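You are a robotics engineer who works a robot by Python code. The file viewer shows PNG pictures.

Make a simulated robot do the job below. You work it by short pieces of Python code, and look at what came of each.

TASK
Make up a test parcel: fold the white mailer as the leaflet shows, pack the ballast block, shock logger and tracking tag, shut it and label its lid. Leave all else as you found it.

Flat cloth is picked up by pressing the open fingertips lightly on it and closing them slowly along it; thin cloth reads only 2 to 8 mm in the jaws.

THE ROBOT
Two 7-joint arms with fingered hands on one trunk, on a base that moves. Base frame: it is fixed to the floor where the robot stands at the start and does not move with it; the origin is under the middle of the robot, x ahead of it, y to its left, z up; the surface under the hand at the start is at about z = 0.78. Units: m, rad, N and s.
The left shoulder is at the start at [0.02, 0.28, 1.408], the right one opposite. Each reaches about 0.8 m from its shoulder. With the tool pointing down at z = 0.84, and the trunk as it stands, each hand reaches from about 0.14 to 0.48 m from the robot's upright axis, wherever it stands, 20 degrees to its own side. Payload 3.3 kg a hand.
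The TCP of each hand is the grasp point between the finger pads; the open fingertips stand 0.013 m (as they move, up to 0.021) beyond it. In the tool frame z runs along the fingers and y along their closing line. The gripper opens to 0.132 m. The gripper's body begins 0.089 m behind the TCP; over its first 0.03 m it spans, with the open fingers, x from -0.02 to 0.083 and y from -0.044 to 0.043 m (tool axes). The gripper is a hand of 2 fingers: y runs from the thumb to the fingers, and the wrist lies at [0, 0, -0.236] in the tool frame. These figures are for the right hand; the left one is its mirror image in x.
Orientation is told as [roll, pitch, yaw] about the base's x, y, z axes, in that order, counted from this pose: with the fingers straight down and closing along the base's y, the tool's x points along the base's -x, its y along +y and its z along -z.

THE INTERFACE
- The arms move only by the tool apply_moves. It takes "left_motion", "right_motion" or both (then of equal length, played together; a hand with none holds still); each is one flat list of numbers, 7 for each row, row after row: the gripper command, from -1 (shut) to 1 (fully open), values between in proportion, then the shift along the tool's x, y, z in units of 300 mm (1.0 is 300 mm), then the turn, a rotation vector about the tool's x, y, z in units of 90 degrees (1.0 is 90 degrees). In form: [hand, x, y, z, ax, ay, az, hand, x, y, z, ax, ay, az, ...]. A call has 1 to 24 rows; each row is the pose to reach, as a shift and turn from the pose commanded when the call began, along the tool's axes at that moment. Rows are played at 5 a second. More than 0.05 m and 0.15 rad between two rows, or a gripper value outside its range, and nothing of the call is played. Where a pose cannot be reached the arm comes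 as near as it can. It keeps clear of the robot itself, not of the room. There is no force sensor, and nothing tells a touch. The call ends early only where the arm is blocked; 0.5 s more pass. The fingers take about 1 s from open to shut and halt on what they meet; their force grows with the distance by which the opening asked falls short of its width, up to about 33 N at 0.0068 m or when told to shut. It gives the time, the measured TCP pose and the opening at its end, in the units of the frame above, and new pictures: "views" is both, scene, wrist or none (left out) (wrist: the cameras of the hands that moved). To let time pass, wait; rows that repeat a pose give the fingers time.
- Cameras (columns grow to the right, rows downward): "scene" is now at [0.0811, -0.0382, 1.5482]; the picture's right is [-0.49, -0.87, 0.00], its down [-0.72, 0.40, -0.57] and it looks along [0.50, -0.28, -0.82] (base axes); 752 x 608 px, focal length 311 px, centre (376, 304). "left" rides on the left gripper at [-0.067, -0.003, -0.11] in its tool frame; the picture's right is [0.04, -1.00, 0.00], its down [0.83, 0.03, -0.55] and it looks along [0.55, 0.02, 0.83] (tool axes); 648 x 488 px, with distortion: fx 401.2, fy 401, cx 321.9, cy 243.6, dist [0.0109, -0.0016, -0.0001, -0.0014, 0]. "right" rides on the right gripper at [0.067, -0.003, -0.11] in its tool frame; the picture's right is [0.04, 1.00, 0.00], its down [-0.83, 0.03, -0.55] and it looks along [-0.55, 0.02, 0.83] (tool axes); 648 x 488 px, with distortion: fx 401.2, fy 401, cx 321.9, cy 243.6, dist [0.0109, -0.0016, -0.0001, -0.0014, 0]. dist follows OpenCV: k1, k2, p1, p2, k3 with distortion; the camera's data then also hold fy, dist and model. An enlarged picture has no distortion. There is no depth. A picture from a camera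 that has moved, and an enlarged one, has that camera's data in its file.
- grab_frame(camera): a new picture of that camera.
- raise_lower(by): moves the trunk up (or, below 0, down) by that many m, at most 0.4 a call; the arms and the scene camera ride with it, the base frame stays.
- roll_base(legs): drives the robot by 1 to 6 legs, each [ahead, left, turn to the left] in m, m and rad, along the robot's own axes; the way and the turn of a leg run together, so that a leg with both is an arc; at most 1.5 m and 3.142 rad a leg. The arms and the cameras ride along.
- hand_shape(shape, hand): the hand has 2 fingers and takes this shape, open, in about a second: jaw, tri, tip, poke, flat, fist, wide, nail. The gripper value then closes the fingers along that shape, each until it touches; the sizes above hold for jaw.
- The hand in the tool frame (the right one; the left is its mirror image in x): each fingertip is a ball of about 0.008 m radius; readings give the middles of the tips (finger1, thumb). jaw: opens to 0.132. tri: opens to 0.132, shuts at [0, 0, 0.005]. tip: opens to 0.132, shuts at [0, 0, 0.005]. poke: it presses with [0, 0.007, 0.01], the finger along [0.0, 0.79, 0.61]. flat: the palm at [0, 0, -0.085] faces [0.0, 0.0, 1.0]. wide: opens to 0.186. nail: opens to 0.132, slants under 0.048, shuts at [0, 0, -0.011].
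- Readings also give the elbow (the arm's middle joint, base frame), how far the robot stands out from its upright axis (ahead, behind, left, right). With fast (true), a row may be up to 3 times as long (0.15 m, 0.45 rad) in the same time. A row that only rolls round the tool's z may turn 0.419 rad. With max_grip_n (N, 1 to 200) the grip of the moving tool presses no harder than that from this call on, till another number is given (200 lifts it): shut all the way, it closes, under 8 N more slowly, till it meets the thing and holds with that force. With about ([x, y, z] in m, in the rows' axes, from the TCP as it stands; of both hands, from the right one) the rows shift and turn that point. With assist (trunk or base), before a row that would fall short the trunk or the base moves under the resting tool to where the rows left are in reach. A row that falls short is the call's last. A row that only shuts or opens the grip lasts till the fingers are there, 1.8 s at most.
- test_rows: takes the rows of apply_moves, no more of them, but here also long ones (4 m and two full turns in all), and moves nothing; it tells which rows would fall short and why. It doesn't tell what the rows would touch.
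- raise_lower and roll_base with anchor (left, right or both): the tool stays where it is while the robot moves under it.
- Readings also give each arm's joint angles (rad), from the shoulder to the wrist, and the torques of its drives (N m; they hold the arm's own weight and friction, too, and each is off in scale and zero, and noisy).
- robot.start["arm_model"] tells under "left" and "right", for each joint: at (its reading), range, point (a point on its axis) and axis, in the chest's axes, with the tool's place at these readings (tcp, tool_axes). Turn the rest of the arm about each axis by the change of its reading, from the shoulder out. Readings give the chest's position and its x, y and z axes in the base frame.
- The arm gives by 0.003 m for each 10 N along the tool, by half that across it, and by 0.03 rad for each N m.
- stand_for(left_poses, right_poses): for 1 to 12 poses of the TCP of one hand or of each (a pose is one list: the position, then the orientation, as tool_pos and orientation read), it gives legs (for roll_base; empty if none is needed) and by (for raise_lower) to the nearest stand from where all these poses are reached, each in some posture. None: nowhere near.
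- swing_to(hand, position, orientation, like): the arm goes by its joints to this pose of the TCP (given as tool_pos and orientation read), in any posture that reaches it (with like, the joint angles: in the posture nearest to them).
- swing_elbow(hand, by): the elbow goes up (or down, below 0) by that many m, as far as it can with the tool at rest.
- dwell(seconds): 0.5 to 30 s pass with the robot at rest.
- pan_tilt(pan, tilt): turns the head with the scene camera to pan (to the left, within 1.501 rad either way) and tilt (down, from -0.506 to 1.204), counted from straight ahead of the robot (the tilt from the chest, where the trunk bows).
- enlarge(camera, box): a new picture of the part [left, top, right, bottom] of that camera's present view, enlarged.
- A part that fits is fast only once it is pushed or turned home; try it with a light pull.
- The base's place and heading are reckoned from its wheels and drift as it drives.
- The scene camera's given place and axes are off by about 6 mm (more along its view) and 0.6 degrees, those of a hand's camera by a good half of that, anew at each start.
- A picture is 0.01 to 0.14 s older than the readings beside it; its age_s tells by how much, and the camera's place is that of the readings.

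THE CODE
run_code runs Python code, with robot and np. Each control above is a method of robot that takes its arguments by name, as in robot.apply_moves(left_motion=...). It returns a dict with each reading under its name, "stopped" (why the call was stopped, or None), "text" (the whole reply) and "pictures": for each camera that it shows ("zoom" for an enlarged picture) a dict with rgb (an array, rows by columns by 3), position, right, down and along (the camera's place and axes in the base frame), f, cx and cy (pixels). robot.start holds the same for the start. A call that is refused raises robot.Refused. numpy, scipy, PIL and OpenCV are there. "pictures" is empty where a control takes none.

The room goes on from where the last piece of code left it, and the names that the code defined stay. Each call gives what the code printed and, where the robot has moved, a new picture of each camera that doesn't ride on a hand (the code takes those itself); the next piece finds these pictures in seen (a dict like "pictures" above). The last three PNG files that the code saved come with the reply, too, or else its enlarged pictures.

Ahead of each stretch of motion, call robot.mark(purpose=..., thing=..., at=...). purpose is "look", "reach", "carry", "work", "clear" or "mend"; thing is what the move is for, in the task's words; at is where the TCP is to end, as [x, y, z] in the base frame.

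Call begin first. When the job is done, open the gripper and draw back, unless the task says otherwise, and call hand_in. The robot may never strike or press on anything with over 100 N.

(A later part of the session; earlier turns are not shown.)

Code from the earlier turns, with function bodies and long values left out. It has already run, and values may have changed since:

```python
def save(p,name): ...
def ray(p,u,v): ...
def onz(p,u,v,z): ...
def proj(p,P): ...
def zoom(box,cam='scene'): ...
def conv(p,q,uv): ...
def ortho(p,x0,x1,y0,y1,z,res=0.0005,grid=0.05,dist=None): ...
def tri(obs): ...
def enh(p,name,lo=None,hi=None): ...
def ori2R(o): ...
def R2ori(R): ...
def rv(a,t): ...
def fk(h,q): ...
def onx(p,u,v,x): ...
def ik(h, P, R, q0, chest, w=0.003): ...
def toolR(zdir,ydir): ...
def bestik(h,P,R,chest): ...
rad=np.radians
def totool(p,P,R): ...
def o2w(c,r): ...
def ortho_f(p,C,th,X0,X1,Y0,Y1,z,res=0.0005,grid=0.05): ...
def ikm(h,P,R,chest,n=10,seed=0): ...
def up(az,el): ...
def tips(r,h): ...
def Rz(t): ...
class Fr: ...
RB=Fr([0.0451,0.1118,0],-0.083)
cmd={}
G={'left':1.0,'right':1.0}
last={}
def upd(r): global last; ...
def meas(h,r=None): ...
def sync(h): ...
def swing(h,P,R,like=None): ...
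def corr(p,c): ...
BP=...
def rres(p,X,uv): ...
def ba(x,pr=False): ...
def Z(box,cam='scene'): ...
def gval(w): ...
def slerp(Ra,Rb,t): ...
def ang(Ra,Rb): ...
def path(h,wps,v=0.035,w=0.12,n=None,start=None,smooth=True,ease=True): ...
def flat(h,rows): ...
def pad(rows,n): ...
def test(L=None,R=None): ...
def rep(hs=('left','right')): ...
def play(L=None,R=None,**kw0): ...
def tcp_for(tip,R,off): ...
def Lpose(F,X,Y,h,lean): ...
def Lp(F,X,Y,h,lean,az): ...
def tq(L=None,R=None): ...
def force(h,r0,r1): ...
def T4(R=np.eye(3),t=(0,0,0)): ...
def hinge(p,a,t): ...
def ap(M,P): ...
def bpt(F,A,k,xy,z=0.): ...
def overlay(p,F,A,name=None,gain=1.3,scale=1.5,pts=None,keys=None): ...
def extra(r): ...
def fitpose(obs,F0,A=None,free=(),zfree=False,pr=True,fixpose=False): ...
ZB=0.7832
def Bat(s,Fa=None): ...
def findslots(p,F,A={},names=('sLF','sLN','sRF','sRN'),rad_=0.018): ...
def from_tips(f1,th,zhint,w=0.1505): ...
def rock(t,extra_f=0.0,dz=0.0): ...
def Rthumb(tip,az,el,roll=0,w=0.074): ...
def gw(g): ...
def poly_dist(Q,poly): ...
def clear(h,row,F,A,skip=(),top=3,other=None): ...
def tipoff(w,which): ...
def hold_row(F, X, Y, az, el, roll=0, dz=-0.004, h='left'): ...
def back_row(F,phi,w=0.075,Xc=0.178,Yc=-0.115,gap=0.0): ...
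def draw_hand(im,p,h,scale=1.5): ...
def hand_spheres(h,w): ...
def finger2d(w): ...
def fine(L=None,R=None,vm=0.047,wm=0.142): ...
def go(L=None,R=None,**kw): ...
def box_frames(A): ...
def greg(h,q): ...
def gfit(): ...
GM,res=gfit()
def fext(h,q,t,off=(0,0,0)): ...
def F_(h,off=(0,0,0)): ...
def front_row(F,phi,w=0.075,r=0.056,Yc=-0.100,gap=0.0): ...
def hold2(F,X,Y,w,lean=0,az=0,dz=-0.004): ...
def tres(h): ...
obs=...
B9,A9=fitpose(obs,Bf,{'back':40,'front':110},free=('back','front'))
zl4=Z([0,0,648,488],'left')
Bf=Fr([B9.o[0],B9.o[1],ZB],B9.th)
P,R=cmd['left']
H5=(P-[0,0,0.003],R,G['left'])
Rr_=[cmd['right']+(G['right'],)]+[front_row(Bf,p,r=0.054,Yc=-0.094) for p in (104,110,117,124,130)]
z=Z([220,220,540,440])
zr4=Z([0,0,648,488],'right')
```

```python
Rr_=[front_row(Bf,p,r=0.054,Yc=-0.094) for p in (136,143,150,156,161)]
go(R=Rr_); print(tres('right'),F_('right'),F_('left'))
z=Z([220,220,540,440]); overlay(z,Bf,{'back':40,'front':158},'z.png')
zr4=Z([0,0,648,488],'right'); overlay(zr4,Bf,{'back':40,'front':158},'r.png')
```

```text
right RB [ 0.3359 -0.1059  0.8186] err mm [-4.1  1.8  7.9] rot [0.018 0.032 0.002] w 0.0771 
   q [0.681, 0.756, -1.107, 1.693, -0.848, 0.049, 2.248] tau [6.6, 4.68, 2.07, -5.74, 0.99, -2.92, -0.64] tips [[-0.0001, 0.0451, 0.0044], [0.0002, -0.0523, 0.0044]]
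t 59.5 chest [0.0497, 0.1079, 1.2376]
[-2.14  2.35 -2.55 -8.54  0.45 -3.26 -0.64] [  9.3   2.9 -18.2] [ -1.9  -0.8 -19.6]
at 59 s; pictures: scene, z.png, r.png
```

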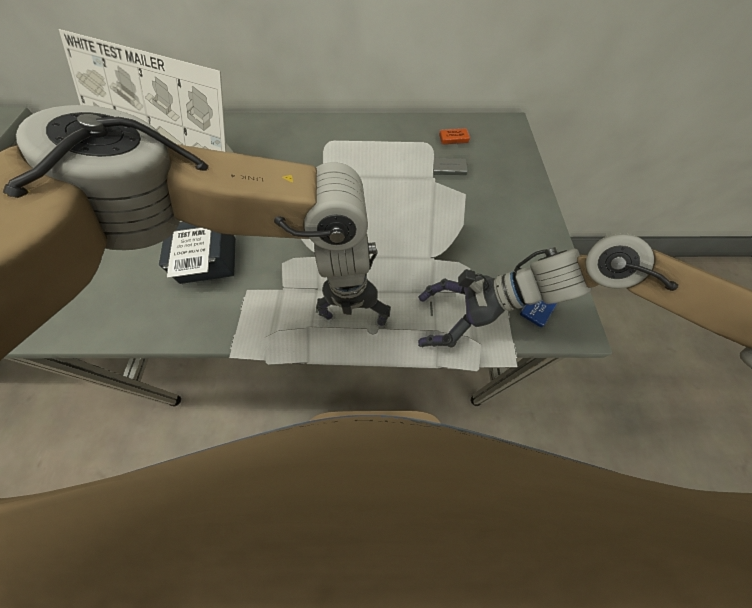

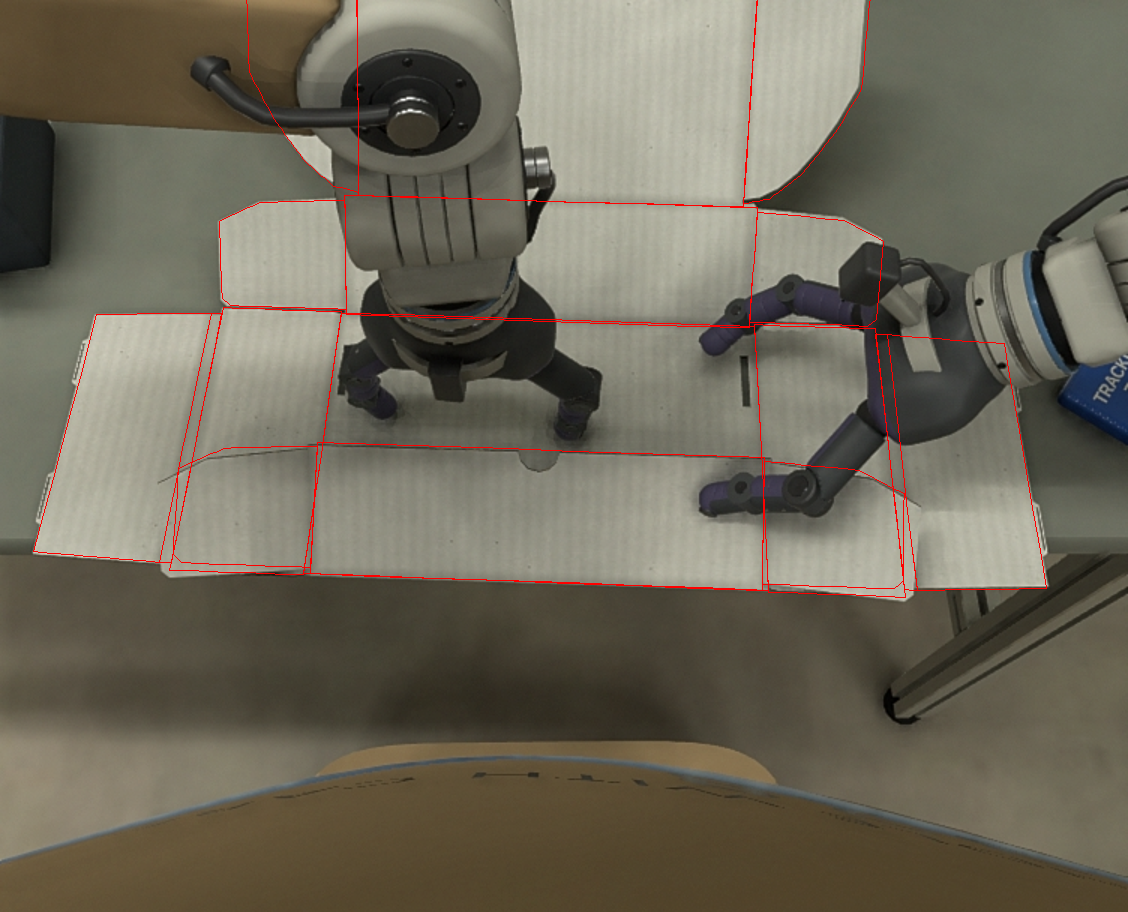

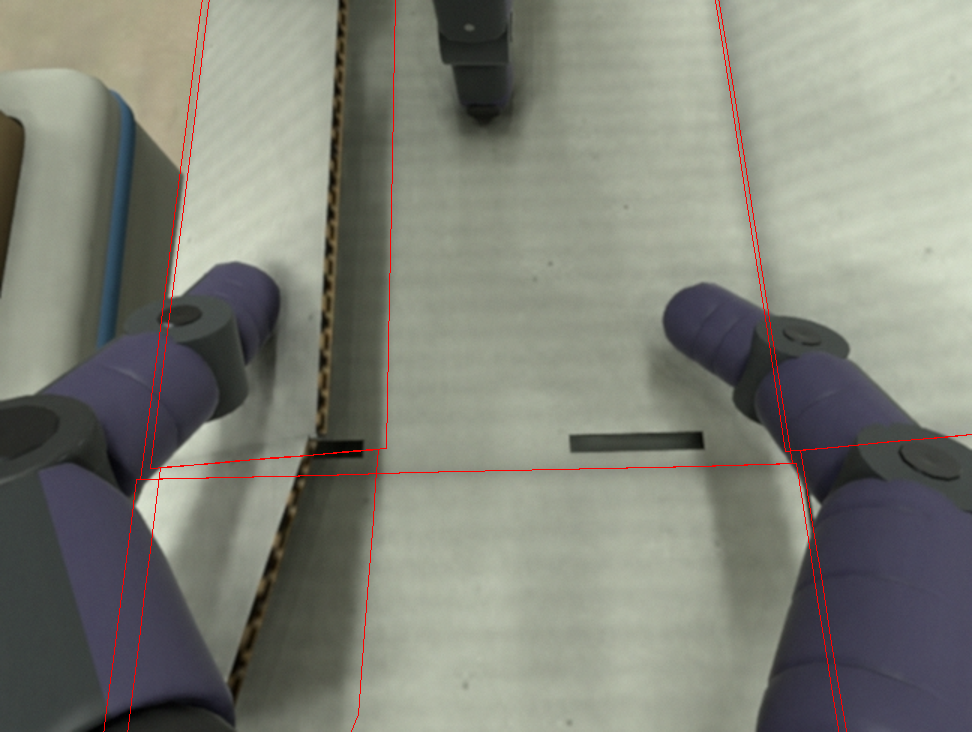

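```python
obs=[(z,'base',BP['p4'],(1047,588),1.5),(z,'base',BP['p2'],(33,552),1.5),(z,'base',BP['p1'],(95,314),1.5),(z,'front',(-0.154,0.0105),(518,450),1.5),(z,'front',(-0.154,-0.0105),(559,451),1.5),(z,'feL',(-0.137,0.2),(158,483),1.5),(zr4,'base',BP['sRF'],(636,441),1.5),(zr4,'front',(-0.154,-0.1235),(327,437),1.5)]
B9,A9=fitpose(obs,Bf,{'back':40,'front':140},free=('front',))
Rr_=[front_row(Bf,p,r=0.054,Yc=-0.094) for p in (150,138,126,114,102,92,86)]
robot.mark(purpose="clear", thing="white mailer's front wall", at=list(Rr_[-1][0]))
go(R=Rr_); print(tres('right'),F_('right'),F_('left'))
z=Z([220,220,540,440]); overlay(z,Bf,{'back':40,'front':86},'z.png')
zr4=Z([0,0,648,488],'right'); overlay(zr4,Bf,{'back':40,'front':86},'r.png')
```

```text
pose RB [ 0.3333 -0.0063  0.7832] th deg -2.16 {'front': np.float64(141.0)} res mm [1.9 1.1 1.5 1.7 2.  6.9 1.5 1.9]
right RB [ 0.2766 -0.1039  0.851 ] err mm [0.9 1.5 0.3] rot [ 0.004  0.005 -0.002] w 0.0747 
   q [0.326, 0.997, -1.1, 2.082, -0.356, -0.063, 1.861] tau [4.06, 4.02, 2.33, 6.08, 0.76, 0.41, -0.03] tips [[-0.0001, 0.0451, 0.0044], [-0.0008, -0.0463, 0.0037]]
t 61.4 chest [0.0517, 0.1069, 1.236]
[-1.09  0.07 -1.27  2.43  0.11  0.03 -0.03] [-0.3  2.  -0.7] [ -2.2  -0.5 -19.3]
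at 61 s; pictures: scene, z.png, r.png
```

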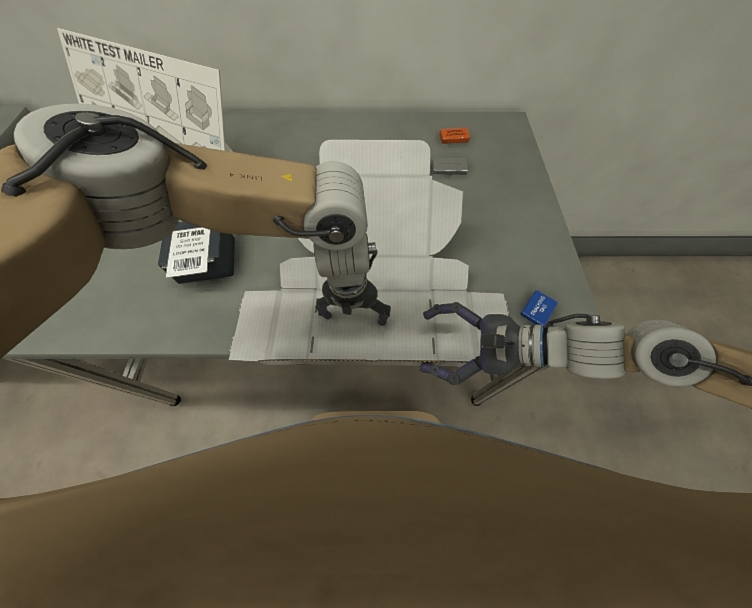

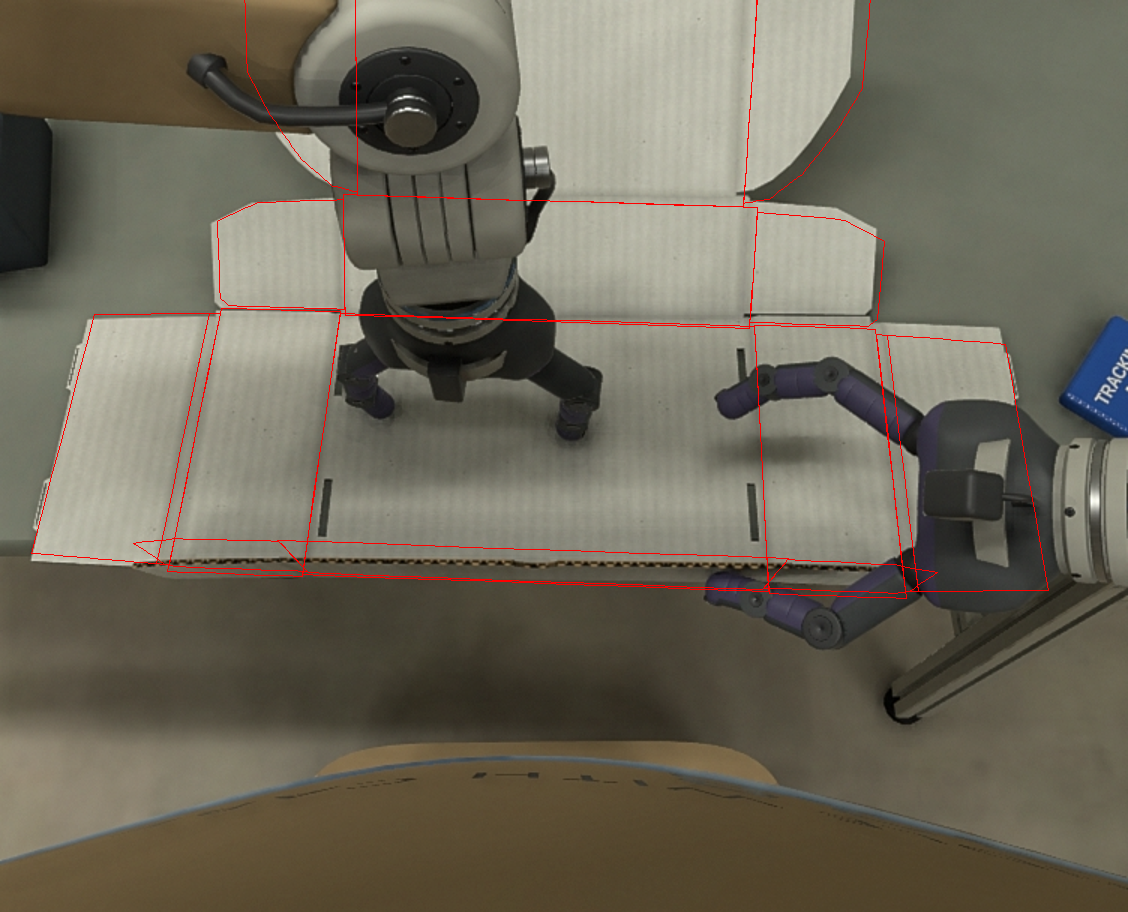

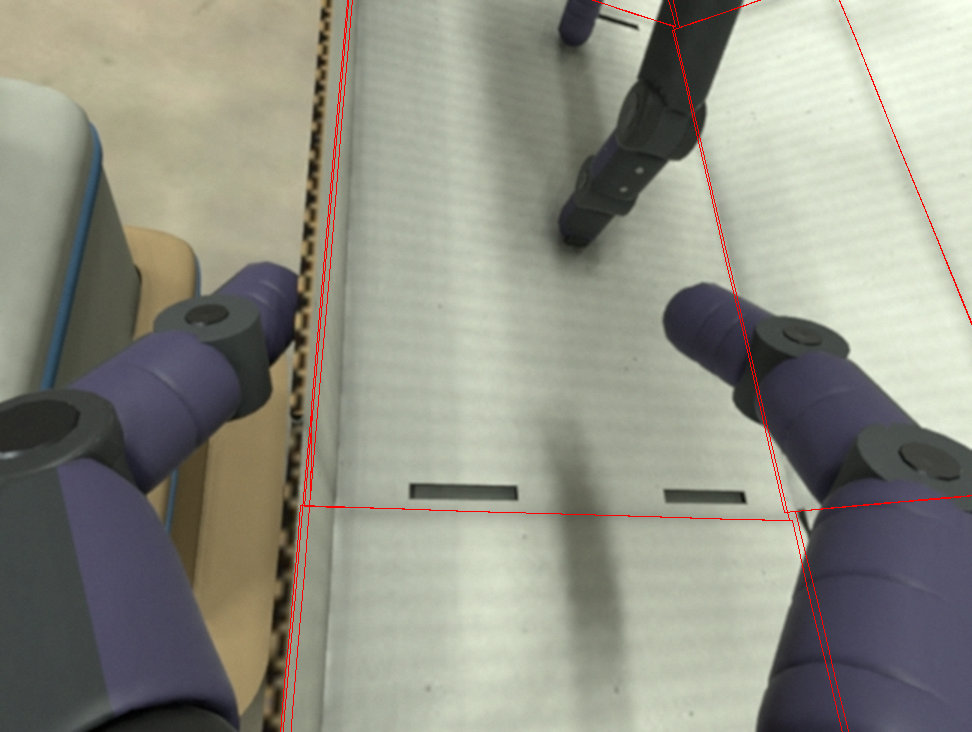

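```python
obs=[(z,'base',BP['p2'],(32,560),1.5),(z,'base',BP['p1'],(88,318),1.5),(z,'base',BP['p3'],(1000,328),1.5),(z,'beR',(0.137,-0.2),(877,230),1.5),(z,'beL',(0.137,0.2),(211,223),1.5),(z,'base',BP['sRN'],(753,512),1.5),(z,'base',BP['sLN'],(325,507),1.5),(z,'feL',(-0.137,0.2),(134,567),1.5),(zr4,'base',BP['sRF'],(705,496),1.5),(zr4,'base',BP['sRN'],(464,492),1.5),(zr4,'front',(-0.154,-0.1235),(303,416),1.5)]
B9,A9=fitpose(obs,Bf,{'back':39,'front':78},free=('front','back'))
print(ap(np.linalg.inv(box_frames(A9)['front']),B9.inv(tips(last,'right'))))
Bf=Fr([B9.o[0],B9.o[1],ZB],B9.th)
Rr_=[front_row(Bf,p,r=0.054,Yc=-0.097) for p in (72,64,56,50)]
P,R=cmd['left']
go([(P+[0,0,0.004],R,G['left'])],Rr_); print(tres('right'),F_('right'),F_('left'))
z=Z([220,220,540,440]); overlay(z,Bf,{'back':39,'front':60},'z.png')
zr4=Z([0,0,648,488],'right'); overlay(zr4,Bf,{'back':39,'front':60},'r.png')
```

```text
pose RB [ 0.336  -0.0069  0.7832] th deg -1.01 {'front': np.float64(78.4), 'back': np.float64(39.7)} res mm [0.4 1.7 0.8 0.3 0.6 0.3 0.5 2.6 1.4 0.9 2. ]
[[-0.1466 -0.0981  0.0814]
 [-0.1383 -0.0916 -0.0094]]
left RB [0.3457 0.0317 0.7966] err mm [-0.2  0.3  4.4] rot [ 0.009  0.    -0.001] w 0.0931 
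   q [1.398, -0.119, -1.908, 1.353, -1.22, -0.169, -1.789] tau [8.0, -1.12, 1.79, 1.01, -0.01, 0.39, 0.06] tips [[0.0004, 0.0541, 0.0047], [0.0001, -0.0566, 0.0054]]
right RB [ 0.2403 -0.1068  0.8506] err mm [-0.6  0.2 -0.1] rot [-0.001 -0.    -0.004] w 0.0747 
   q [0.077, 1.028, -1.15, 2.053, -0.009, 0.143, 1.164] tau [2.45, 3.77, 1.52, 5.82, 0.51, 0.48, 0.01] tips [[-0.0001, 0.0451, 0.0044], [-0.0008, -0.0463, 0.0037]]
t 62.9 chest [0.0519, 0.1067, 1.2359]
[-0.7  -0.68 -1.    1.75 -0.01  0.01  0.01] [ 0.6  3.8 -1.1] [ -1.1   0.2 -10.4]
at 63 s; pictures: scene, z.png, r.png
```

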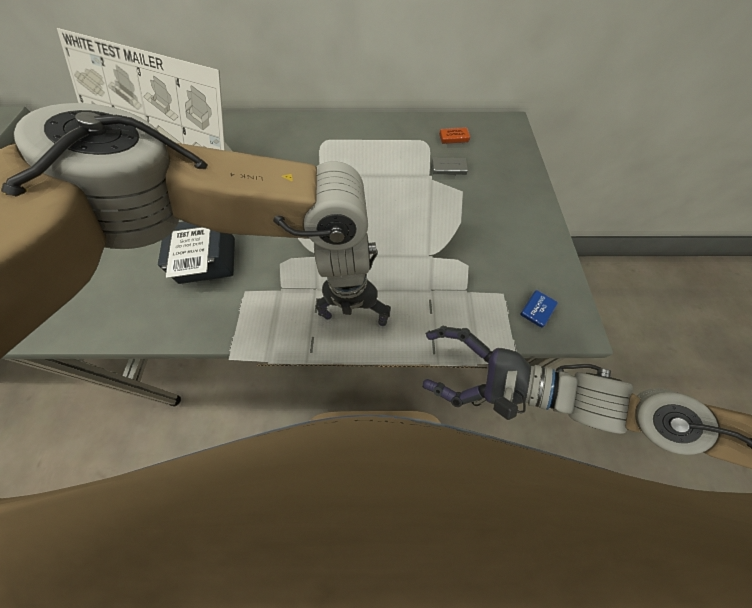

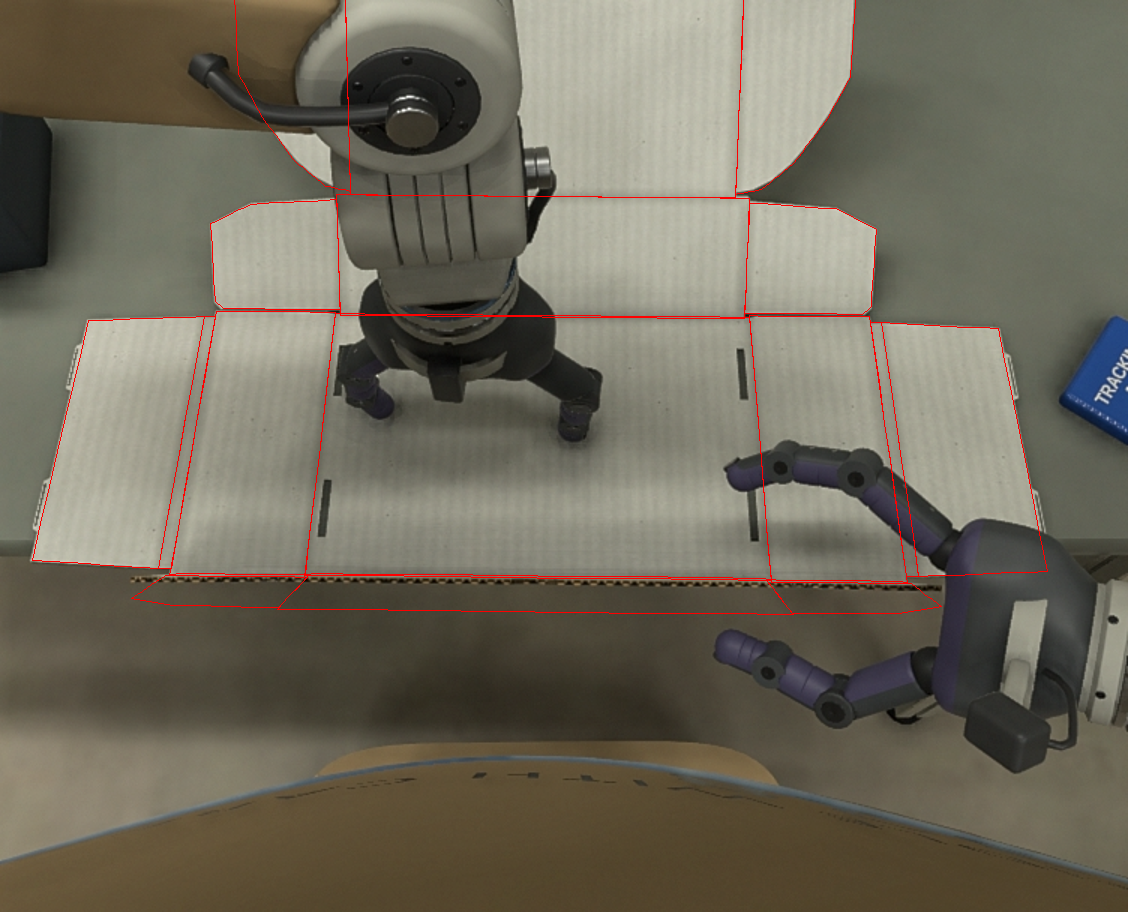

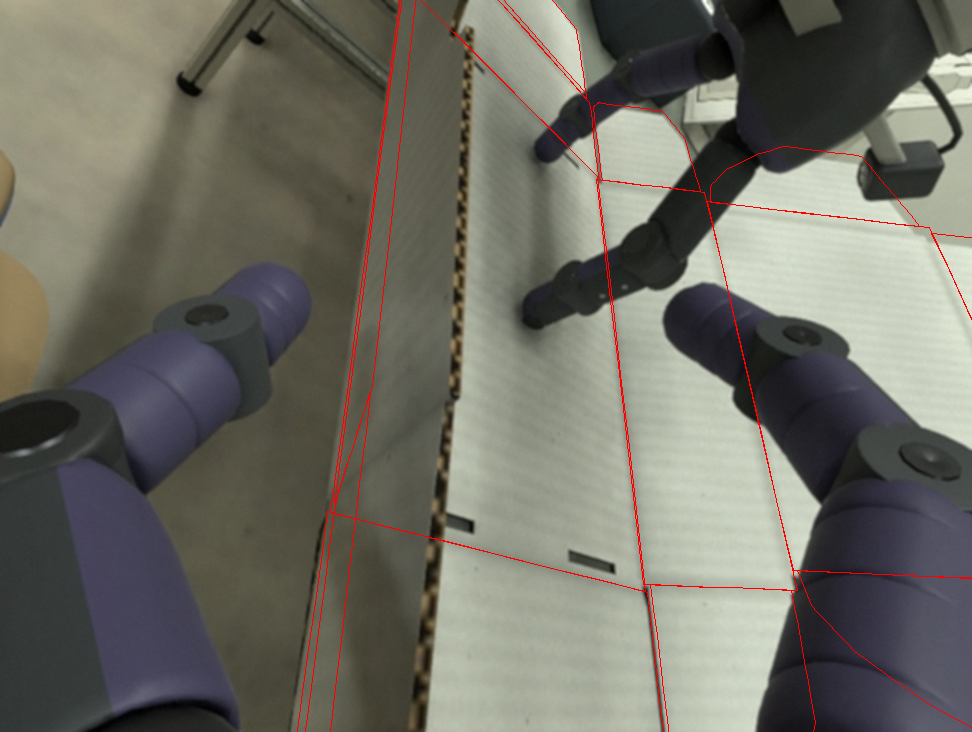

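```python
B9,A9=fitpose([(z,'base',BP['p2'],(32,560),1.5),(z,'base',BP['p1'],(88,319),1.5),(z,'base',BP['p3'],(1000,328),1.5),(z,'base',BP['sRF'],(742,374),1.5),(z,'feL',(-0.137,0.2),(131,579),1.5),(zr4,'base',BP['sRF'],(592,561),1.5),(zr4,'front',(-0.154,-0.1235),(461,398),1.5)],Bf,{'back':39.7,'front':72},free=('front',))
Bf=Fr([B9.o[0],B9.o[1],ZB],B9.th)
def touch(F,A,k,xy,which,az,el,w,ydir=(1,0,0),gap=0.0,side=-1,roll=0):
    tip=bpt(F,A,k,xy,(-0.0115-gap) if side<0 else (0.0085+gap))
    R=F.r(toolR(up(az,el),ydir)@rv([0,0,1],rad(roll))); return (tip-R@tipoff(w,which),R,gval(w))
Bn=Fr(Bf.p([-0.015,0,0]),Bf.th+rad(0.7))
H6a=hold2(Bf,0.02,0.037,0.132,lean=14,az=-4,dz=-0.0045); H6=hold2(Bn,0.017,0.037,0.132,lean=20,az=-4,dz=-0.0045)
A0={'front':72,'back':40}
for e in(0,20,40,60,80,90):
    A=dict(A0,feR=e); row=touch(Bn,A,'feR',(-0.122,-0.177),'t',85,38,0.075); print('ear',e,RB.inv(row[0]),clear('right',row,Bn,A,skip=('ttip',),other=H6,top=4))
def lidrow(F,s,gap=0.0):
    A=dict(A0,feR=72,back=40+40*s,lid=32*s)
    return A,touch(F,A,'lid',(0.245,-0.098),'f',76+12*s,4+14*s,0.075,gap=gap,roll=22*(1-s))
for s in(0,0.25,0.5,0.75,1,1.1):
    A,row=lidrow(Bn,s); print('lid',s,RB.inv(row[0]),row[1][:,1].round(2),clear('right',row,Bn,A,skip=('ftip',),other=H6,top=4),'| L',clear('left',H6,Bn,A,skip=('ttip','ftip','tdist','fdist','thub2','fhub2'),top=2))
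for e in(0,20,40,60,80,95):
    A=dict(front=72,back=73,lid=32,feR=max(72,e),beR=e); row=touch(Bn,A,'beR',(0.118,-0.177),'f',90,30,0.075); print('bear',e,RB.inv(row[0]),clear('right',row,Bn,A,skip=('ftip',),other=H6,top=4))
```

```text
pose RB [ 0.3361 -0.0067  0.7832] th deg -1.01 {'front': np.float64(71.5)} res mm [0.3 0.9 1.1 0.1 1.8 1.  1.8]
ear 0 [ 0.2618 -0.1895  0.8217] thub2-feR -0, tdist-feR 0, tmid-feR 3, thub1-feR 17
ear 20 [ 0.2798 -0.1898  0.8275] tdist-feR 3, thub2-feR 5, tmid-feR 11, thub1-feR 24
ear 40 [ 0.2968 -0.1836  0.833 ] tdist-feR 6, thub2-feR 10, tmid-feR 17, thub1-feR 32
ear 60 [ 0.3107 -0.1717  0.8375] tdist-feR 7, thub2-feR 13, tmid-feR 22, thub1-feR 37
ear 80 [ 0.32   -0.1554  0.8405] tdist-feR 8, thub2-feR 15, tmid-feR 24, thub1-feR 38
ear 90 [ 0.3224 -0.1463  0.8413] tdist-feR 8, thub2-feR 14, tmid-feR 24, thub1-feR 38
lid 0 [ 0.4913 -0.0987  0.8956] [ 0.87 -0.33 -0.36] fprox-dustR -11, fhub1-dustR -5, fhub2-dustR -2, fmid-dustR -2 | L fmid-base 23, tmid-base 23
lid 0.25 [ 0.4615 -0.1     0.9211] [ 0.92 -0.3  -0.26] fprox-dustR -12, fhub1-dustR -5, fhub2-dustR -2, fmid-dustR -2 | L fmid-base 23, tmid-base 23
lid 0.5 [ 0.4252 -0.1021  0.9382] [ 0.95 -0.25 -0.16] fprox-dustR -9, fhub1-dustR -1, fhub2-dustR -1, fhub2-lid -0 | L fmid-base 23, tmid-base 23
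lid 0.75 [ 0.3852 -0.1047  0.9453] [ 0.98 -0.19 -0.07] fprox-dustR -9, fdist-lid 1, fhub2-dustR 1, fhub2-lid 2 | L fmid-base 23, tmid-base 23
lid 1 [ 0.3447 -0.1078  0.9419] [ 0.99 -0.12  0.01] fprox-dustR -4, palm-dustR 0, fdist-lid 3, fhub2-dustR 4 | L cam-lid 5, fmid-base 23
lid 1.1 [ 0.329  -0.1092  0.9375] [ 1.   -0.09  0.04] fprox-dustR 0, palm-dustR 2, fdist-lid 3, fdist-dustR 5 | L cam-lid -11, wrist-tuck 5
bear 0 [ 0.3762 -0.188   0.8157] fhub2-beR -1, fdist-beR 0, fmid-beR 2, fhub1-beR 15
bear 20 [ 0.3582 -0.1881  0.8212] fdist-beR 3, fhub2-beR 6, fmid-beR 11, ttip-feR 22
bear 40 [ 0.3411 -0.1817  0.8264] fdist-beR 6, fhub2-beR 11, ttip-feR 15, fmid-beR 19
bear 60 [ 0.3272 -0.1697  0.8307] ttip-feR 7, fdist-beR 8, fhub2-beR 15, tdist-feR 15
bear 80 [ 0.3181 -0.1533  0.8335] ttip-feR 1, fdist-beR 9, tdist-feR 10, fhub2-beR 16
bear 95 [ 0.3151 -0.1395  0.8345] ttip-feR -0, tdist-feR 8, fdist-beR 9, thub2-feR 15
at 63 s; pictures: none, as the robot has not moved
```

```python
def lidrow(F,s,gap=0.0,dy=0):
    A=dict(A0,feR=72,back=40+40*s,lid=32*s)
    return A,touch(F,A,'lid',(0.245,-0.110+dy),'f',82+10*s,2+12*s,0.06,gap=gap,roll=25*(1-s))
H6a=hold2(Bf,0.018,0.037,0.132,lean=18,az=-6,dz=-0.0045); H6=hold2(Bn,0.014,0.037,0.132,lean=25,az=-6,dz=-0.0045)
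for s in(0,0.5,1,1.1):
    A,row=lidrow(Bn,s); print('lid',s,RB.inv(row[0]),clear('right',row,Bn,A,skip=('ftip',),other=H6,top=4),'| L',clear('left',H6,Bn,A,skip=('ttip','ftip','tdist','fdist','thub2','fhub2'),top=3))
P,R=cmd['left']
L=path('left',[(P+[0,0,0.016],R,G['left']),(H6a[0]+[0,0,0.016],H6a[1],1)],v=0.02,w=0.1)+[(H6a[0]+[0,0,0.006],H6a[1],1),H6a]
L+=path('left',[H6],start=H6a,n=3)
E0=touch(Bn,A0,'feR',(-0.122,-0.177),'t',85,38,0.075,gap=0.01)
Rr_=path('right',[(cmd['right'][0]+RB.R@[0.0,-0.06,-0.005],slerp(cmd['right'][1],E0[1],0.6),G['right']),E0],n=len(L))
for a,b in zip(L,Rr_): print(clear('right',b,Bn,A0,other=a),'|',clear('right',b,Bf,A0))
Re=[touch(Bn,dict(A0,feR=e),'feR',(-0.122,-0.177),'t',85,38,0.075) for e in(0,15,35,55,72,85,92)]
print(tq(L,Rr_+Re))
```

```text
lid 0 [ 0.4986 -0.1169  0.8951] fprox-dustR -6, fdist-dustR 1, fhub2-dustR 1, fdist-lid 2 | L fmid-base 22, tmid-base 22, fmid-table 25
lid 0.5 [ 0.4327 -0.1189  0.9385] fprox-dustR -3, fdist-dustR 2, fhub2-dustR 2, fdist-lid 3 | L fmid-base 22, tmid-base 22, fmid-table 25
lid 1 [ 0.3524 -0.1227  0.9423] fdist-dustR 4, fdist-lid 5, fhub2-dustR 6, fprox-dustR 10 | L cam-lid 19, fmid-base 22, tmid-base 22
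lid 1.1 [ 0.3368 -0.1236  0.9379] fdist-dustR 4, fdist-lid 5, fhub2-dustR 7, fhub2-lid 12 | L cam-lid 2, fmid-base 22, tmid-base 22
ttip-front 7, tdist-front 11, thub2-front 14 | ttip-front 20, tdist-front 24, tdist-feR 26
ttip-front 9, ttip-feR 11, tdist-front 13 | ttip-front 22, ttip-feR 23, tdist-feR 26
ttip-feR 10, ttip-front 10, tdist-feR 14 | ttip-feR 23, ttip-front 23, tdist-feR 27
ttip-feR 12, ttip-front 15, tdist-feR 15 | ttip-feR 24, ttip-front 27, tdist-feR 28
ttip-feR 12, tdist-feR 15, thub2-feR 17 | ttip-feR 25, tdist-feR 28, thub2-feR 29
ttip-feR 13, tdist-feR 15, thub2-feR 16 | ttip-feR 25, tdist-feR 28, thub2-feR 29
ttip-feR 12, tdist-feR 15, thub2-feR 15 | ttip-feR 25, tdist-feR 27, thub2-feR 27
ttip-feR 11, tdist-feR 13, thub2-feR 13 | ttip-feR 24, tdist-feR 25, thub2-feR 25
ttip-feR 10, thub2-feR 11, tdist-feR 11 | ttip-feR 22, thub2-feR 23, tdist-feR 23
ttip-feR 10, thub2-feR 10, tdist-feR 10 | ttip-feR 22, thub2-feR 22, tdist-feR 23
every row is in reach
at 63 s; pictures: scene
```

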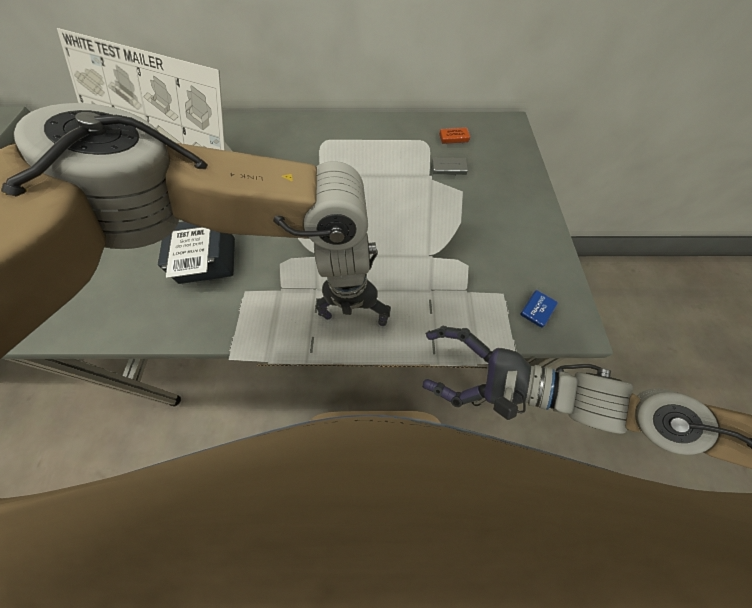

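```python
P,R=cmd['right']
_,W3=lidrow(Bn,0,gap=0.010); _,W2=lidrow(Bn,0,gap=0.016,dy=-0.09)
W1=(P+RB.R@[0.005,-0.105,0.03],slerp(R,W2[1],0.35),G['right'])
W1b=(RB.p([0.40,-0.225,0.885]),slerp(R,W2[1],0.8),W2[2])
Rr_=path('right',[W1,W1b,W2,W3],v=0.037,w=0.13)
for a,b in zip(pad(L,len(Rr_)),Rr_): print(clear('right',b,Bn,A0,other=a),'|',clear('right',b,Bf,A0,top=1))
print(len(L),len(Rr_),tq(L,Rr_+[lidrow(Bn,s)[1] for s in(0,0.3,0.6,1)]))
```

```text
ttip-front 5, tdist-front 9, tdist-feR 10 | ttip-front 18
ttip-feR 3, tdist-feR 7, thub2-feR 10 | ttip-feR 15
ttip-feR 2, tdist-feR 7, thub2-feR 13 | ttip-feR 15
ttip-feR 10, tdist-feR 16, thub2-feR 22 | ttip-feR 16
ttip-feR 26, tdist-feR 28, thub2-feR 30 | ttip-feR 22
thub2-feR 50, tdist-feR 52, tmid-feR 53 | thub2-feR 44
thub2-feR 79, tmid-feR 80, thub1-feR 81 | thub2-feR 70
ftip-beR 62, fdist-beR 65, fhub2-beR 68 | ftip-beR 68
ftip-beR 52, fdist-beR 56, fhub2-beR 59 | ftip-beR 52
ftip-dustR 36, fdist-dustR 43, fhub2-dustR 49 | ftip-dustR 42
ftip-dustR 17, fdist-dustR 28, fhub2-dustR 37 | ftip-dustR 17
ftip-dustR 12, fdist-dustR 19, fhub2-dustR 27 | ftip-dustR 3
ftip-dustR 13, fdist-dustR 14, fhub2-dustR 15 | ftip-dustR 5
ftip-dustR 11, fdist-dustR 12, fhub2-dustR 12 | ftip-dustR 2
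fprox-dustR 4, ftip-lid 10, ftip-dustR 10 | fprox-dustR -5
10 15 right hand would fall short: row 12, 13, 14, 15 (row 12: the arm is stretched; short by 0.025 m and 0.07 rad; another posture of the arm reaches the last pose; with assist the robot looks for a place from which the rows are in reach)
at 63 s; pictures: scene
```

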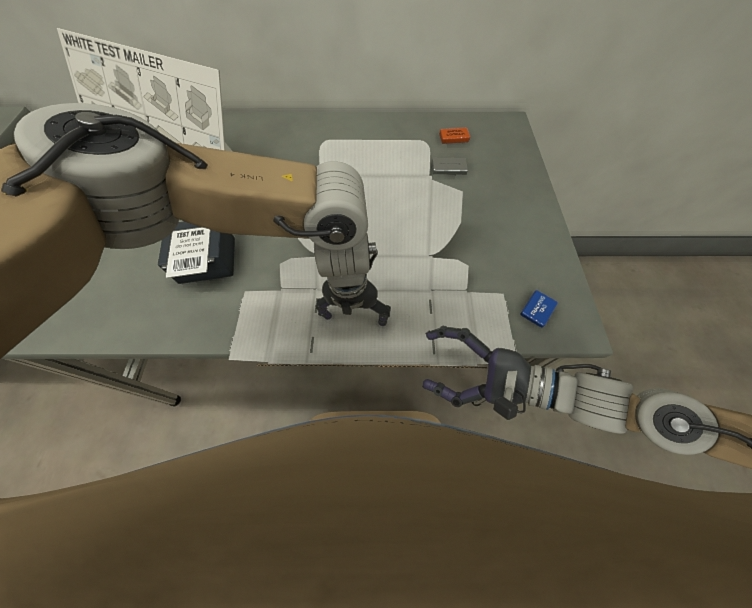

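```python
def lidrow(F,s,gap=0.0,dy=0,daz=0):
    A=dict(A0,back=float(np.interp(s,[0,0.6,1,1.2],[40,72,78,80])),lid=float(np.interp(s,[0,0.5,1,1.2],[0,2,32,44])))
    return A,touch(F,A,'lid',(np.interp(s,[0,0.6],[0.20,0.255]),-0.110+dy),'f',np.interp(s,[0,0.5,1],[76,88,92])+daz,2+12*s,0.06,gap=gap,roll=np.interp(s,[0,0.7],[25,0]))
for s in(0,0.2,0.4,0.6,0.8,1):
    A,row=lidrow(Bn,s); print('lid',s,RB.inv(row[0]),clear('right',row,Bn,A,skip=('ftip',),other=H6,top=4))
_,W3=lidrow(Bn,0,gap=0.012); _,W2=lidrow(Bn,0,gap=0.018,dy=-0.08,daz=-8)
W0=(P+RB.R@[-0.008,-0.06,0.012],slerp(R,W2[1],0.15),G['right'])
W1=(P+RB.R@[0.01,-0.115,0.035],slerp(R,W2[1],0.4),G['right'])
W1b=(RB.p([0.38,-0.225,0.875]),slerp(R,W2[1],0.8),W2[2])
Rr_=path('right',[W0,W1,W1b,W2,W3],v=0.035,w=0.13)
for a,b in zip(pad(L,len(Rr_)),Rr_): print(clear('right',b,Bn,A0,other=a),'|',clear('right',b,Bf,A0,top=1))
t_=tq(L,Rr_+[lidrow(Bn,s)[1] for s in(0,0.2,0.4,0.6,1)]); print(t_)
if t_.startswith('every'):
    robot.mark(purpose="reach", thing="white mailer's back wall and lid", at=list(W3[0]))
    go(L,Rr_); print(F_('left'))
    z=Z([180,130,580,453]); overlay(z,Bn,A0,'z.png')
    zr4=Z([0,0,648,488],'right'); overlay(zr4,Bn,A0,'r.png')
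```

```text
lid 0 [ 0.4643 -0.113   0.866 ] fhub2-dustR -0, fprox-dustR -0, fdist-dustR 0, fdist-lid 2
lid 0.2 [ 0.4591 -0.1153  0.8932] fprox-dustR -5, fhub2-dustR 0, fdist-dustR 1, fdist-lid 2
lid 0.4 [ 0.4455 -0.1183  0.9213] fprox-dustR -6, fdist-dustR 1, fhub2-dustR 1, fdist-lid 2
lid 0.6 [ 0.4138 -0.1207  0.9509] fprox-dustR -1, fdist-dustR 2, fhub2-dustR 3, fdist-lid 3
lid 0.8 [ 0.3842 -0.1219  0.9538] fdist-dustR 3, fdist-lid 4, fprox-dustR 4, fhub2-dustR 5
lid 1 [ 0.3546 -0.1227  0.952 ] fdist-dustR 4, fdist-lid 4, fhub2-dustR 6, fprox-dustR 9
ttip-front 8, ttip-feR 11, tdist-front 12 | ttip-front 21
ttip-feR 9, tdist-feR 14, ttip-front 16 | ttip-feR 22
ttip-feR 6, tdist-feR 11, thub2-feR 16 | ttip-feR 19
ttip-feR 10, tdist-feR 17, thub2-feR 24 | ttip-feR 19
ttip-feR 20, tdist-feR 24, thub2-feR 29 | ttip-feR 22
thub2-feR 36, tdist-feR 36, ttip-feR 36 | ttip-feR 30
thub2-feR 54, tmid-feR 55, thub1-feR 57 | thub2-feR 47
box-table 70, wrist-table 72, thub1-feR 75 | thub1-feR 68
ftip-beR 53, fdist-beR 58, wrist-table 62 | ftip-beR 59
ftip-beR 35, fdist-beR 39, fhub2-beR 44 | ftip-beR 36
ftip-beR 32, ftip-dustR 33, fdist-beR 35 | ftip-beR 24
ftip-dustR 18, fdist-dustR 27, wrist-table 32 | ftip-dustR 17
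ftip-dustR 15, fdist-dustR 16, fhub2-dustR 19 | ftip-dustR 7
fhub2-dustR 12, ftip-dustR 13, fdist-dustR 13 | fhub2-dustR 4
fprox-dustR 10, ftip-lid 12, fhub2-dustR 12 | ftip-lid 3
every row is in reach
left RB [0.3349 0.0308 0.7934] err mm [1.7 0.  3.2] rot [-0.003 -0.006 -0.001] w 0.1315 
   q [1.337, -0.155, -2.03, 1.705, -1.283, -0.738, -1.344] tau [5.19, -1.86, 1.79, 1.54, 0.46, 2.0, 0.03] tips [[0.0, 0.0761, 0.0036], [0.0002, -0.0759, 0.0035]]
right RB [ 0.4743 -0.1132  0.8546] err mm [ 2.3 -0.1 -2.2] rot [ 0.001 -0.002 -0.004] w 0.0603 
   q [0.745, 0.447, -1.196, 0.719, -0.414, 1.065, 2.468] tau [9.28, 1.88, 2.08, 3.44, 0.39, 0.45, -0.06] tips [[-0.0001, 0.0378, 0.0044], [0.0, -0.0396, 0.0036]]
t 66.6 chest [0.0536, 0.108, 1.2376]
[ -4.1   0.7 -12.5]
at 67 s; pictures: scene, z.png, r.png
```

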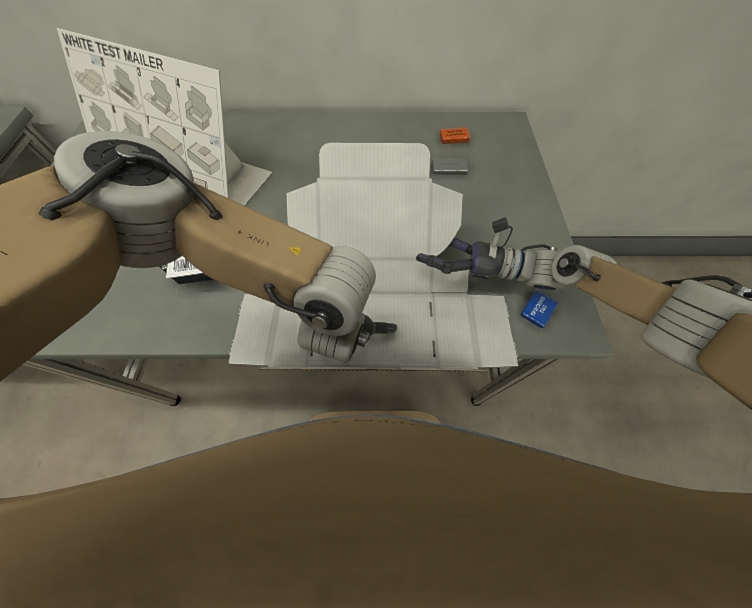

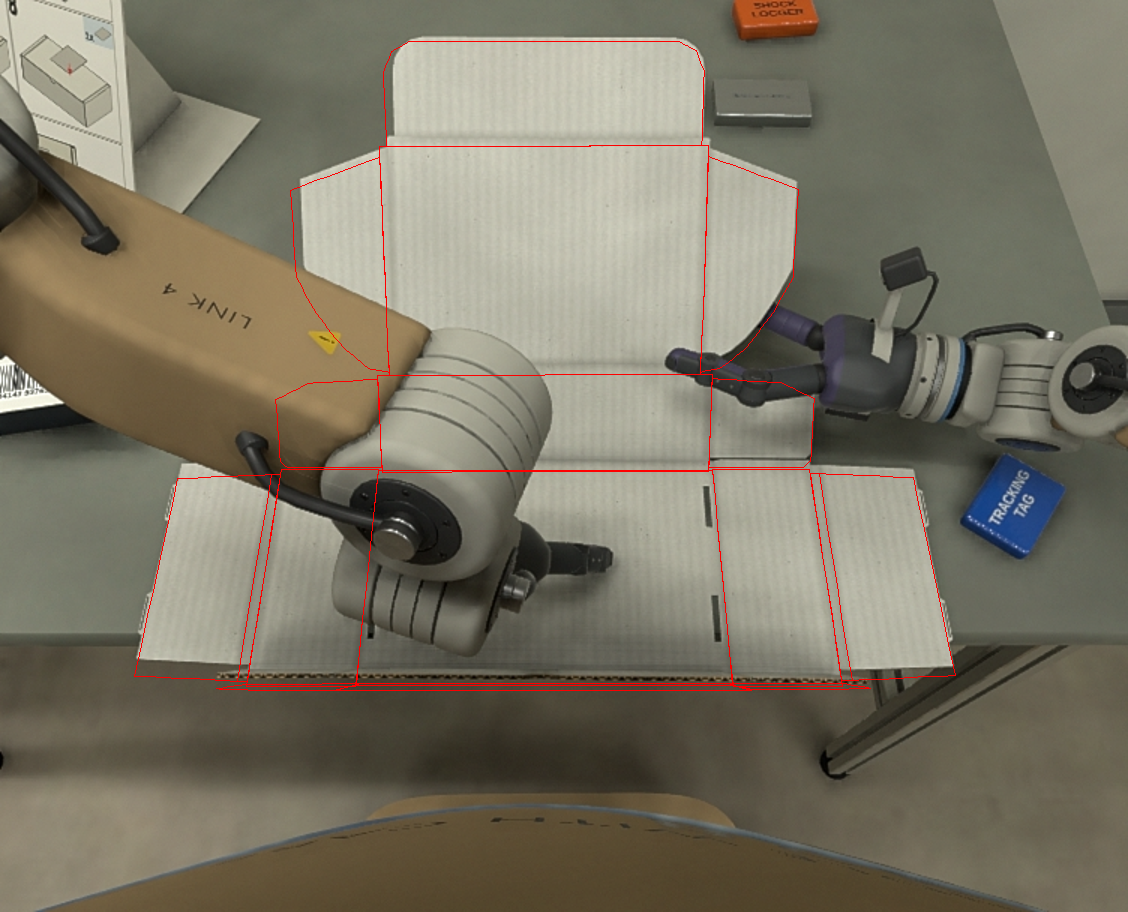

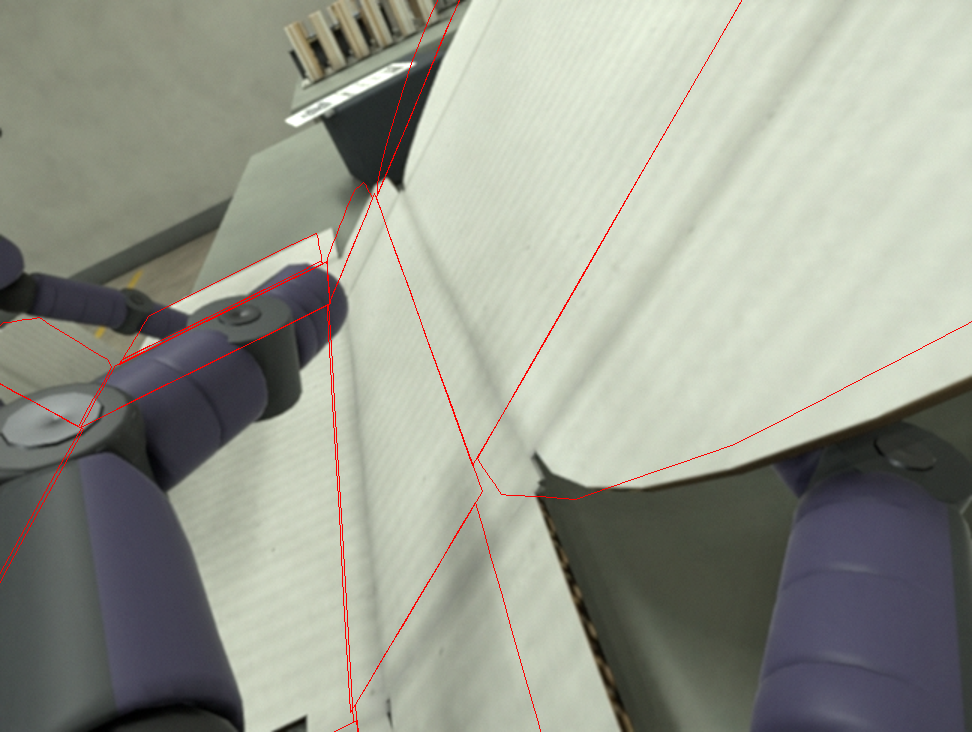

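```python
B9,A9=fitpose([(z,'base',BP['p2'],(139,659),1.5),(z,'base',BP['p1'],(181,463),1.5),(z,'base',BP['p3'],(913,469),1.5),(z,'base',BP['p4'],(953,665),1.5),(z,'base',BP['sRF'],(707,506),1.5),(z,'base',BP['sRN'],(716,618),1.5),(z,'dustR',BP['dR'],(797,181),1.5),(z,'dustL',BP['dL'],(300,180),1.5),(zr4,'back',(0.155,-0.1235),(543,480),1.5)],Bn,A0,free=('back',))
Bf=Fr([B9.o[0],B9.o[1],ZB],B9.th); print(Bf.inv(tips(last,'left')))
Rr_=[lidrow(Bf,s)[1] for s in(0,0.08,0.18,0.28,0.38,0.48,0.58,0.68,0.78,0.88,0.96,1.0)]
robot.mark(purpose="work", thing="white mailer's back wall and lid", at=list(Rr_[-1][0]))
go(R=Rr_); print(F_('left'),tres('right'))
A1=lidrow(Bf,1)[0]
z=Z([180,130,580,453]); overlay(z,Bf,A1,'z.png')
zr4=Z([0,0,648,488],'right'); overlay(zr4,Bf,A1,'r.png')
```

```text
pose RB [ 0.3312 -0.0068  0.7832] th deg -0.82 {'back': np.float64(37.3)} res mm [1.1 1.4 0.3 0.6 0.4 1.  1.  0.2 1.1]
[[ 0.0121  0.1132  0.0067]
 [-0.0029 -0.038   0.0072]]
right RB [ 0.3633 -0.1241  0.9514] err mm [-0.3 -0.7 -0.6] rot [-0.     0.003 -0.005] w 0.0612 
   q [0.894, 0.948, -1.307, 1.669, -0.499, 0.695, 2.309] tau [7.24, 2.8, 2.94, 2.75, 0.41, 0.49, -0.06] tips [[0.0001, 0.0383, 0.0047], [0.0, -0.0396, 0.0036]]
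t 69.5 chest [0.0535, 0.1061, 1.2368]
[ -1.7  -1.2 -14.1] [-1.94 -0.22 -2.32  0.83 -0.32  0.1  -0.06]
at 70 s; pictures: scene, z.png, r.png
```

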